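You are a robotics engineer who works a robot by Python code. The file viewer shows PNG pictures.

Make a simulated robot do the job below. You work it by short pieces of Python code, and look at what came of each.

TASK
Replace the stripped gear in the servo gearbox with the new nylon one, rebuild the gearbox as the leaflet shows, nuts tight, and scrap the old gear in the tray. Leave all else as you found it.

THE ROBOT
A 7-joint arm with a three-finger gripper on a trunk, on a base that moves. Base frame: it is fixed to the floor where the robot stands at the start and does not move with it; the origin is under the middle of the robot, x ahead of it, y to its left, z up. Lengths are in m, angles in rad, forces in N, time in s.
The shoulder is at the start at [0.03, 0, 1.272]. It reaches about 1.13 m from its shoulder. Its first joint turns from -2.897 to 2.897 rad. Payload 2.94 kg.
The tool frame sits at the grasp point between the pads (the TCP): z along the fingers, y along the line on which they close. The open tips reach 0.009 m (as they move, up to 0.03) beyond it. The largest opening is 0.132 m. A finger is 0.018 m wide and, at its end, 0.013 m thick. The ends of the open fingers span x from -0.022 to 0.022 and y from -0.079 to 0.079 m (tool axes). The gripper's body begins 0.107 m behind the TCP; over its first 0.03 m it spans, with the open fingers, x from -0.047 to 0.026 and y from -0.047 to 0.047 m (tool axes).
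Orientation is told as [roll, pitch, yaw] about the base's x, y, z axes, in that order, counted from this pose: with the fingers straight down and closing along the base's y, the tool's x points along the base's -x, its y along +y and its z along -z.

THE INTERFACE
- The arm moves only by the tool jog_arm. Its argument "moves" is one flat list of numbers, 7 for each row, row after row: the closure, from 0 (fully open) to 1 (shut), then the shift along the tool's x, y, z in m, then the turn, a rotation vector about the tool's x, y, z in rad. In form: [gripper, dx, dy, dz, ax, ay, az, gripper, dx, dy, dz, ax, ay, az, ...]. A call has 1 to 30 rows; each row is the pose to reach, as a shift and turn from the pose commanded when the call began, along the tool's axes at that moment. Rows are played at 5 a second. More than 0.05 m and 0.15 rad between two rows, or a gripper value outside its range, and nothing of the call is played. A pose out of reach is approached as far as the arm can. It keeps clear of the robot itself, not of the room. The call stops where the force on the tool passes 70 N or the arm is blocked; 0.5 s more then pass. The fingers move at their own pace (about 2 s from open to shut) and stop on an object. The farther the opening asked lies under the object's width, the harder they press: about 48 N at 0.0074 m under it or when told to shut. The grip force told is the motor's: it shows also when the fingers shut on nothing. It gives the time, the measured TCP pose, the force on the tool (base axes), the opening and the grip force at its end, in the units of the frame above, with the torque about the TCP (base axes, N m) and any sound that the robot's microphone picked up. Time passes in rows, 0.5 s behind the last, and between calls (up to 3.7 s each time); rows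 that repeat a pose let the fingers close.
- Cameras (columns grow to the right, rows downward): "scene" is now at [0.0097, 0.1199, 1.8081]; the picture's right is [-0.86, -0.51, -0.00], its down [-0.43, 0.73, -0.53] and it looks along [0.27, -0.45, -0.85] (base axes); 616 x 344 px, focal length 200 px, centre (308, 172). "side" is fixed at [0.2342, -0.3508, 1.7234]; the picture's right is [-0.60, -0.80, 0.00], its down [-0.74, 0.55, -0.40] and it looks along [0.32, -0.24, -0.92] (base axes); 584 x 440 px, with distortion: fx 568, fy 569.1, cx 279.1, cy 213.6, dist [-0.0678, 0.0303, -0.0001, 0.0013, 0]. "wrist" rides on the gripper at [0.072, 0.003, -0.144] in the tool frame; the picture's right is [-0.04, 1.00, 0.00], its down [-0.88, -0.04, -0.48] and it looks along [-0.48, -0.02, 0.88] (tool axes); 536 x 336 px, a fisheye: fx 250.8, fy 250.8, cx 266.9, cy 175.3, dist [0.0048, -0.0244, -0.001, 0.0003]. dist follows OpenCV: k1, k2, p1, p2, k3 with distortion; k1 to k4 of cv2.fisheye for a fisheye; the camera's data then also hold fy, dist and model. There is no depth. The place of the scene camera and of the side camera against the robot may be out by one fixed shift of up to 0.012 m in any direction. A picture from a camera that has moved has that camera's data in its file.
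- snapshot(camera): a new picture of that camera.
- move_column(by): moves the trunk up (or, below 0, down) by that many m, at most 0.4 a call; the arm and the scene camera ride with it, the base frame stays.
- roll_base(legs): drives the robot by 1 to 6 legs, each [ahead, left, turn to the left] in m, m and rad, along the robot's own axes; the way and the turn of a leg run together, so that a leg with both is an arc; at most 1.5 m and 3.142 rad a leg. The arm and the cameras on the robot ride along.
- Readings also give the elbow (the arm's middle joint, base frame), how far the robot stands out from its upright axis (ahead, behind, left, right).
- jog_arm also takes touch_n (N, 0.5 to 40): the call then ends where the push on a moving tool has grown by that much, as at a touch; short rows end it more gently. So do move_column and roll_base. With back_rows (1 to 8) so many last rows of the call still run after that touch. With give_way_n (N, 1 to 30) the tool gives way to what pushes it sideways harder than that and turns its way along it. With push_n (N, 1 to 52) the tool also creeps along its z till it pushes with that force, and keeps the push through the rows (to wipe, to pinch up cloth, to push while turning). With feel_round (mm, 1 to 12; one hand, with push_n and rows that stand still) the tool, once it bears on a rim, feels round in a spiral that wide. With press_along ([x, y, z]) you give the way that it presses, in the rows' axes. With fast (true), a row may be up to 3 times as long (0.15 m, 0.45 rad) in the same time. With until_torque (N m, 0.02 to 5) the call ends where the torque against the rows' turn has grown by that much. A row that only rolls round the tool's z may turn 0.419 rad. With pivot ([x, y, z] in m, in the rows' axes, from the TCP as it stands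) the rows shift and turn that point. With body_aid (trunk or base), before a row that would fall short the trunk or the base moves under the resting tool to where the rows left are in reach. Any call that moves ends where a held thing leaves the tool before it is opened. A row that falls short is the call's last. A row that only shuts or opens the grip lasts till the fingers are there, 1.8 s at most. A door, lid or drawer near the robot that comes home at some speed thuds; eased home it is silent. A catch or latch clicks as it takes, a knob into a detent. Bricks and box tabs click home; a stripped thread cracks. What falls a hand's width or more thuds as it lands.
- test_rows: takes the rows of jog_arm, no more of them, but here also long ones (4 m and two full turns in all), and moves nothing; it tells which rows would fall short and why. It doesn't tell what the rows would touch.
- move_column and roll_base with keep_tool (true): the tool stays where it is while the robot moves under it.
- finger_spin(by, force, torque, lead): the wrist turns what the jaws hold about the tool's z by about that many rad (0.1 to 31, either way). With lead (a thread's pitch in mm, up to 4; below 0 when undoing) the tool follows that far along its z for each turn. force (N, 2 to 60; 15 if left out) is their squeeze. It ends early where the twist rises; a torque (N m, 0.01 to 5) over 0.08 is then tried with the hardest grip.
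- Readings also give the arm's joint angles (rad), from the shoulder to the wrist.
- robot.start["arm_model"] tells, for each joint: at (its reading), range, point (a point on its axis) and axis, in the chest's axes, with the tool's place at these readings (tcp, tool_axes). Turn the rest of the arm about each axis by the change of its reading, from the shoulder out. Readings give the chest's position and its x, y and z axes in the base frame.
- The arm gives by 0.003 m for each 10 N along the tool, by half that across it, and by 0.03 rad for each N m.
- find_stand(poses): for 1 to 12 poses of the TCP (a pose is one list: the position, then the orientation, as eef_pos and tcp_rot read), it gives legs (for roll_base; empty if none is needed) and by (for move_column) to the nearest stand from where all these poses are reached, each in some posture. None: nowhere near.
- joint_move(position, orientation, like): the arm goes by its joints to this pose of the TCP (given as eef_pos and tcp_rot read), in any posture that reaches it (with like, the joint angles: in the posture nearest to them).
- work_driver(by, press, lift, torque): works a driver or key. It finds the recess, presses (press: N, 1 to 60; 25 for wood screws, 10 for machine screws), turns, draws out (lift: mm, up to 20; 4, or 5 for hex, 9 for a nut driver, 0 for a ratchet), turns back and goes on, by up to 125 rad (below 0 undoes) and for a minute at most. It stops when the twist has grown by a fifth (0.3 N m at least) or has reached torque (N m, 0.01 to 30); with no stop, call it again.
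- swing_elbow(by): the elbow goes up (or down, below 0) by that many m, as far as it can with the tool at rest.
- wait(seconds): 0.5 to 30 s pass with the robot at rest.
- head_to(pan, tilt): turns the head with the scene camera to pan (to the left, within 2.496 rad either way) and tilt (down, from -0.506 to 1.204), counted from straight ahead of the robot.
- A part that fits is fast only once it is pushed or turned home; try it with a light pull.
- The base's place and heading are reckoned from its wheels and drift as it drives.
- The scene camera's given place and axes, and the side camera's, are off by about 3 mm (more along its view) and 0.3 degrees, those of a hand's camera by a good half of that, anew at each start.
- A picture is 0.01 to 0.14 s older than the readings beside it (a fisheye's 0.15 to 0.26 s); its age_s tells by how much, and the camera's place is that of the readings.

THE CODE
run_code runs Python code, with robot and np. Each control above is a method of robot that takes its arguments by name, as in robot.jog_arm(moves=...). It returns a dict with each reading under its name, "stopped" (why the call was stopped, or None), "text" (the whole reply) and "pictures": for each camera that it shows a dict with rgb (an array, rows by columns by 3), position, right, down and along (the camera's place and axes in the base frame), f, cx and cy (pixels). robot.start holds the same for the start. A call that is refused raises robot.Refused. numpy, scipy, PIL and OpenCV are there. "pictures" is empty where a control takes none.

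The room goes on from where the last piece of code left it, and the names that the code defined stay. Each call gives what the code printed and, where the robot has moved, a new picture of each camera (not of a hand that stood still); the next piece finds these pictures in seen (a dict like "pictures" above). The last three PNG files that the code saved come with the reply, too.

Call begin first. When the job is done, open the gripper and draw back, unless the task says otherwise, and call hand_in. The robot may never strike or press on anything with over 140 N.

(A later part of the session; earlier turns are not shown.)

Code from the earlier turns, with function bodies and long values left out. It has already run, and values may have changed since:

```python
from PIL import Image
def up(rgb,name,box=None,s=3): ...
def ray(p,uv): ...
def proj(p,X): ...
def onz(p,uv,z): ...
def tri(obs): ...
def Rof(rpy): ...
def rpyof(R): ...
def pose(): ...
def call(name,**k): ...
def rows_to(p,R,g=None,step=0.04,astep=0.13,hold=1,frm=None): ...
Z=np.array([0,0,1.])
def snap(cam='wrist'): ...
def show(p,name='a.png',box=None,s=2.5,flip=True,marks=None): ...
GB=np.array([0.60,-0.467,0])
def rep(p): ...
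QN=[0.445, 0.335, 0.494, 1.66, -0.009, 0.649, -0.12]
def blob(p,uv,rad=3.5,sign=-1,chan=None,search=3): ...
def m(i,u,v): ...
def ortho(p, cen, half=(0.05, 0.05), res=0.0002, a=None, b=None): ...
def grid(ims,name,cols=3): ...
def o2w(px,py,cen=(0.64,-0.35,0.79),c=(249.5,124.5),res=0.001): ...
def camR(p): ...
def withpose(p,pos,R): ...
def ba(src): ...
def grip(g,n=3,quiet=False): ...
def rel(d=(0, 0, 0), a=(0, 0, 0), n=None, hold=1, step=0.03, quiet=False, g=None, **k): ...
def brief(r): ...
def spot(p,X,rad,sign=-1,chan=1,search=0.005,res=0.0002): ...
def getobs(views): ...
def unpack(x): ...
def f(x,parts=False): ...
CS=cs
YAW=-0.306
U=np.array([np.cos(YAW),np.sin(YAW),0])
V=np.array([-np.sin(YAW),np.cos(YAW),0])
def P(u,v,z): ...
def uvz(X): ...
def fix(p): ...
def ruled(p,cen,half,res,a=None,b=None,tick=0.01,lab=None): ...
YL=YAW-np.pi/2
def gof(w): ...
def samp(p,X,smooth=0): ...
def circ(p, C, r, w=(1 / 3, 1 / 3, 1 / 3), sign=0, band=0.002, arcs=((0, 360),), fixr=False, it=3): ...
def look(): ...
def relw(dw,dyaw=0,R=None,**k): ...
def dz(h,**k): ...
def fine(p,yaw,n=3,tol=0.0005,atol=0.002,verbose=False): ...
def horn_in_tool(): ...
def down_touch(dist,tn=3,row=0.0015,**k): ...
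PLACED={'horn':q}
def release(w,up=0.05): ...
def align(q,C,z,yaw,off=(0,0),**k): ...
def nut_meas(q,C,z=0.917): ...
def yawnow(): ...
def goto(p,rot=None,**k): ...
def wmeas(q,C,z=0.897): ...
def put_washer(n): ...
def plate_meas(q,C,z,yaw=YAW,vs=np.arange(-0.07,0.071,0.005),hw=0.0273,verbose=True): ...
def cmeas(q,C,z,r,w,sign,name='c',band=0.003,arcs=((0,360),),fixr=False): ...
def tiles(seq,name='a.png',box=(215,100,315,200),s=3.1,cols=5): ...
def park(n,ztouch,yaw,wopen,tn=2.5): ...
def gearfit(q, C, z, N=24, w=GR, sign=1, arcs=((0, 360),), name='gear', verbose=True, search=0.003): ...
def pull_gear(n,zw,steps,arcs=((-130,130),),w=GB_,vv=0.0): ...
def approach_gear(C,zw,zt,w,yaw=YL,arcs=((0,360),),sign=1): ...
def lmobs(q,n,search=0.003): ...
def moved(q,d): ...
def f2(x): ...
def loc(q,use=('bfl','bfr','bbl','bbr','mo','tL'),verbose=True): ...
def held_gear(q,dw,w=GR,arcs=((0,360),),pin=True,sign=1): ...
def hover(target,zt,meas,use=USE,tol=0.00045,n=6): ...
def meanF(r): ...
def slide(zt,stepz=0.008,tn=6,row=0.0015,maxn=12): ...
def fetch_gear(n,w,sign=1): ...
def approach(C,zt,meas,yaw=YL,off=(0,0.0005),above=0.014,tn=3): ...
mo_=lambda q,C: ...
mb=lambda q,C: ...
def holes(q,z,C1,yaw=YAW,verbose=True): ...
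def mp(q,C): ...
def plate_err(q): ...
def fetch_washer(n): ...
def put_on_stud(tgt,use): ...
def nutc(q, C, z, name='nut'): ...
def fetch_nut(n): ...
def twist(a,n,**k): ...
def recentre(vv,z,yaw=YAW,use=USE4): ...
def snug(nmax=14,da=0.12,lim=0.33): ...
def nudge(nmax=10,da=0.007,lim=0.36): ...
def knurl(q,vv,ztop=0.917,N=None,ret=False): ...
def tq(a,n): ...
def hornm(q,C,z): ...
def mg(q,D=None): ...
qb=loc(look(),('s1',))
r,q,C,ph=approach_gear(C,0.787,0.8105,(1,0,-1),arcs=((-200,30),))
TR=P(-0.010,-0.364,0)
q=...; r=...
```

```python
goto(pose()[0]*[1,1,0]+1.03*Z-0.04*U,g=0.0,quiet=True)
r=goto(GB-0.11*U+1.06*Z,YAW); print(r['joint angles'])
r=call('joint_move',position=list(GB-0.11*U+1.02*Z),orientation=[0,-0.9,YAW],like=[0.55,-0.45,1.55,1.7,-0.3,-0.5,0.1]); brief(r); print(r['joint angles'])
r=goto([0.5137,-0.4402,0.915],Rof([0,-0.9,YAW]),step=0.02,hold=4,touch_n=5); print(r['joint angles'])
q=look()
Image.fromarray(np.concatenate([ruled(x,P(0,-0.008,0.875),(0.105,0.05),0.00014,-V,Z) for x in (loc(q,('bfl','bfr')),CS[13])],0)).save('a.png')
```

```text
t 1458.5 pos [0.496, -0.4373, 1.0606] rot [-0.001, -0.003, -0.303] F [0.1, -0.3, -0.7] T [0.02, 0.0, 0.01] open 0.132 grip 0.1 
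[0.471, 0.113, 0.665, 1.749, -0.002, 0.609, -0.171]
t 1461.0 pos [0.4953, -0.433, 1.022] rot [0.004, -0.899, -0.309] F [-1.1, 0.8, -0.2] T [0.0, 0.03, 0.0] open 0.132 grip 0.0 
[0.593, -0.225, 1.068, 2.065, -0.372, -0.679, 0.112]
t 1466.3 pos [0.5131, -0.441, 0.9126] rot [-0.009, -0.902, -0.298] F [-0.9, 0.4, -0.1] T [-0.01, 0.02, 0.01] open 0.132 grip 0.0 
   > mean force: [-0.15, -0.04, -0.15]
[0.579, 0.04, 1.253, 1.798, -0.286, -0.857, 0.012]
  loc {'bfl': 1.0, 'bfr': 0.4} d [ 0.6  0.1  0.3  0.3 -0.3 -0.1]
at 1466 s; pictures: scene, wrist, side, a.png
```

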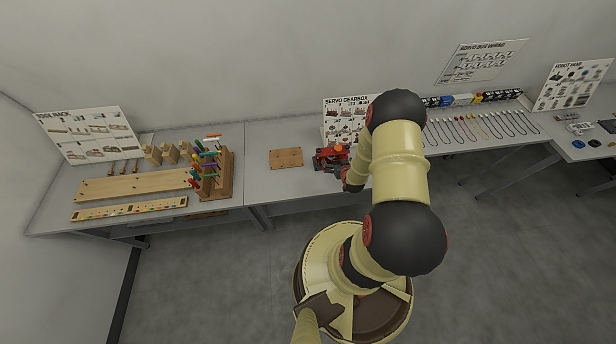

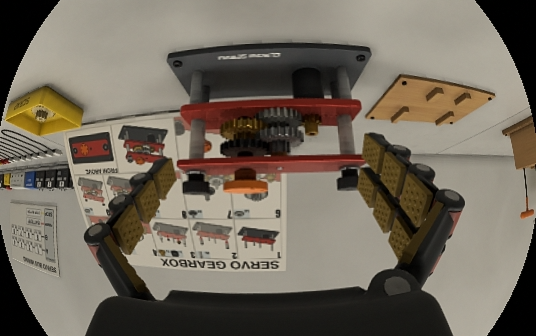

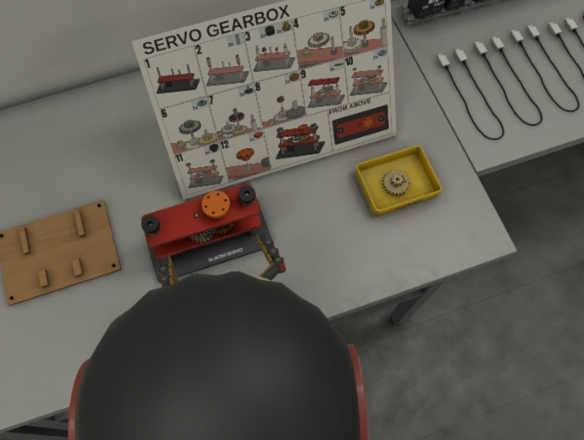

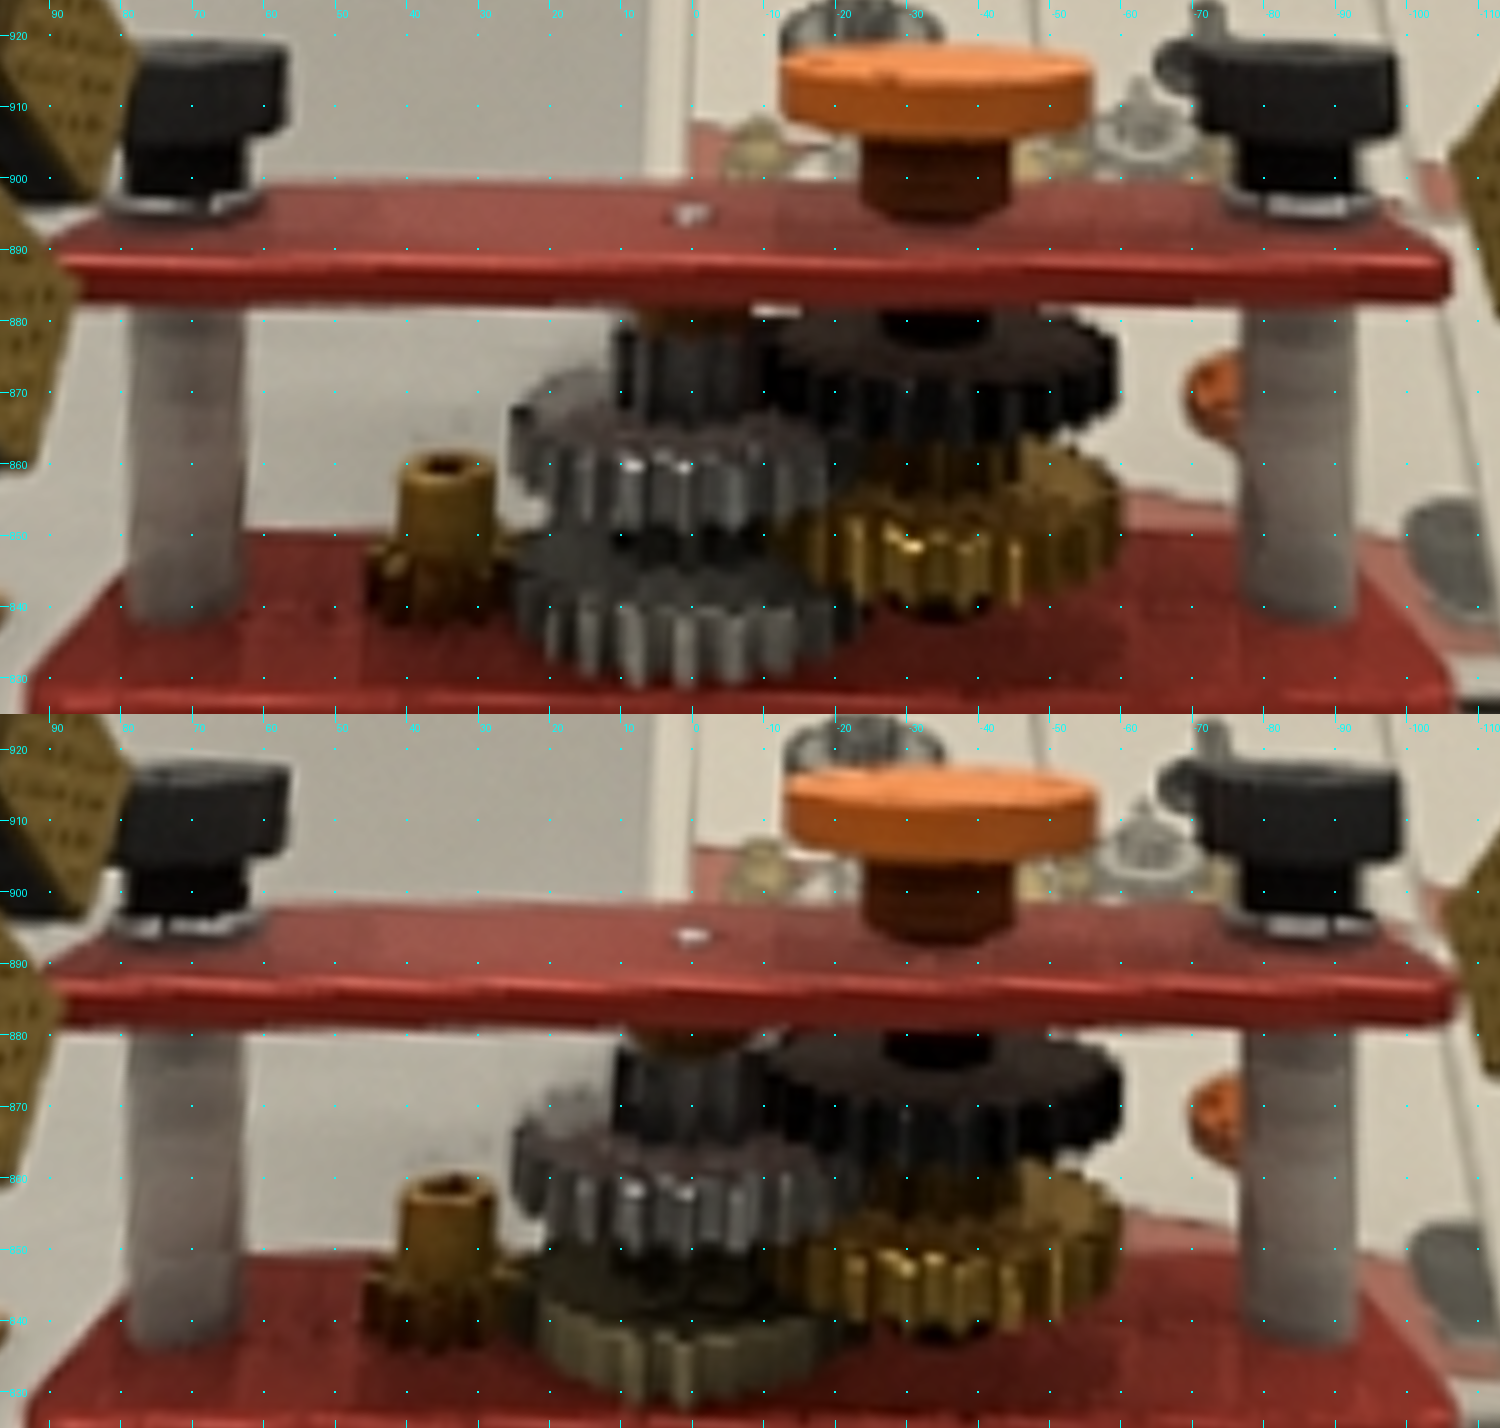

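```python
r=goto(GB-0.12*U+1.04*Z,Rof([0,-0.9,YAW]),step=0.03)
r=call('joint_move',position=list(GB-0.13*U+1.08*Z),orientation=[0,0,YAW],like=QN); brief(r)
r=goto([0.30,-0.72,1.08],YAW,hold=3)
p=snap('side'); up(p['rgb'],'a.png',(0,120,480,360),3)
```

```text
t 1468.0 pos [0.4866, -0.4323, 1.0401] rot [0.006, -0.898, -0.31] F [0.6, 0.7, -0.1] T [-0.01, 0.02, 0.0] open 0.132 grip 0.1 
t 1470.4 pos [0.4749, -0.4294, 1.0801] rot [-0.002, -0.001, -0.308] F [0.0, -0.1, -0.3] T [-0.01, 0.04, 0.02] open 0.132 grip 0.0 
t 1473.4 pos [0.2998, -0.7208, 1.0785] rot [0.004, 0.0, -0.303] F [-0.4, -0.7, -0.6] T [-0.01, 0.01, 0.03] open 0.132 grip 0.1 
   > mean force: [-0.12, -0.61, 0.02]
at 1473 s; pictures: scene, wrist, side, a.png
```

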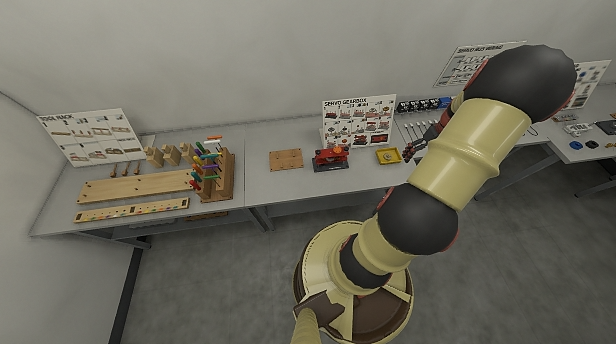

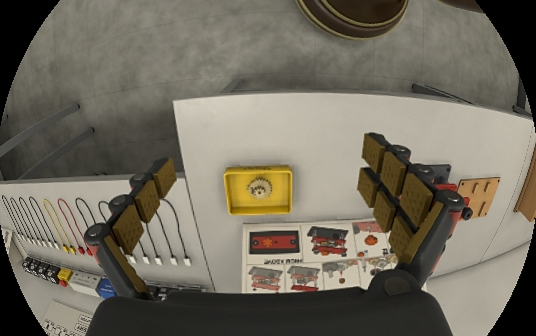

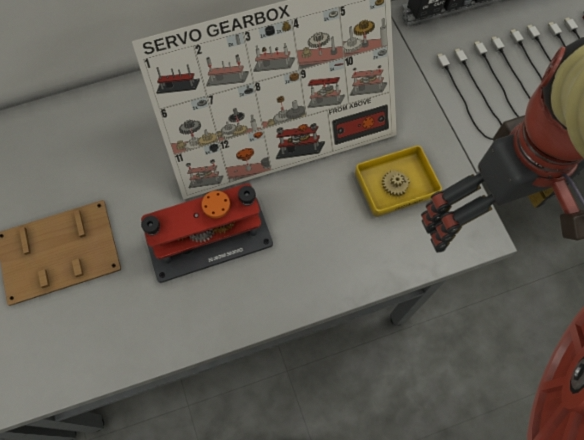

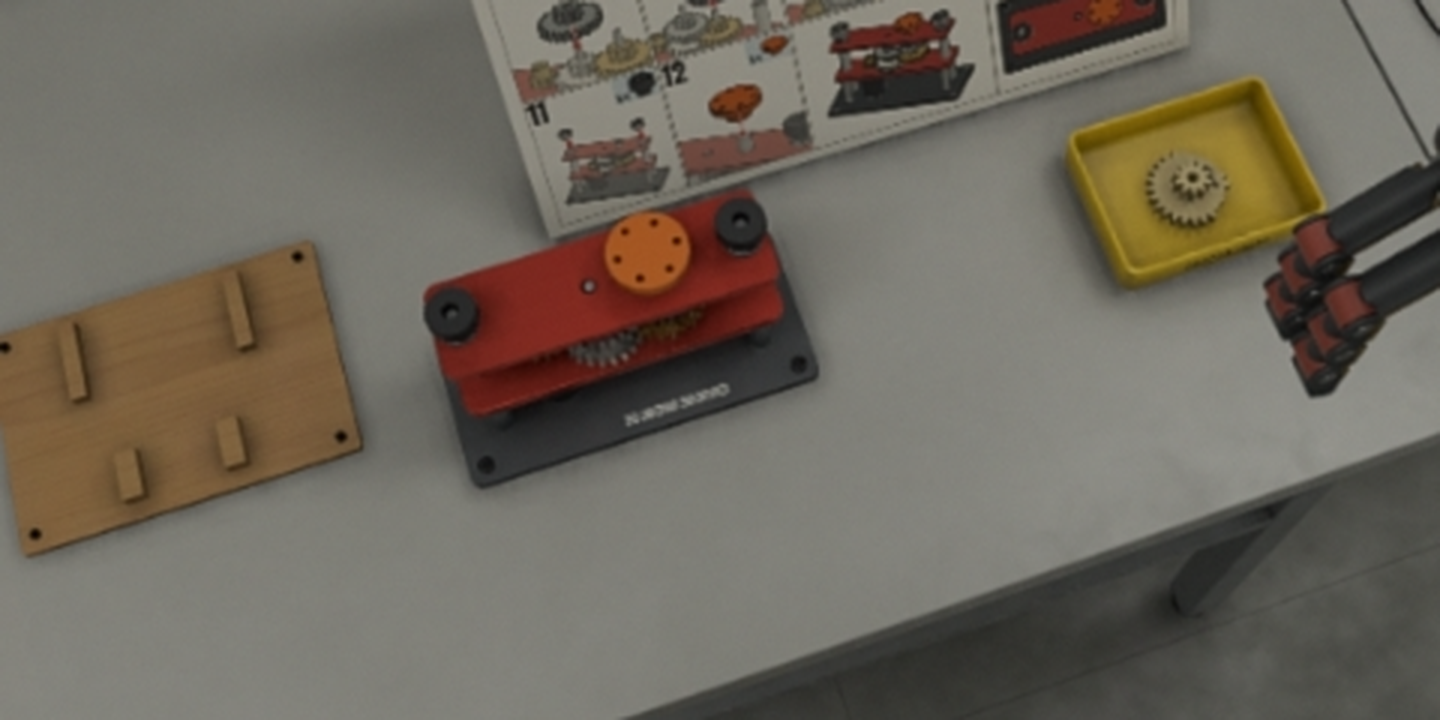

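Request:
hand_in()

```text
Handed in.
```

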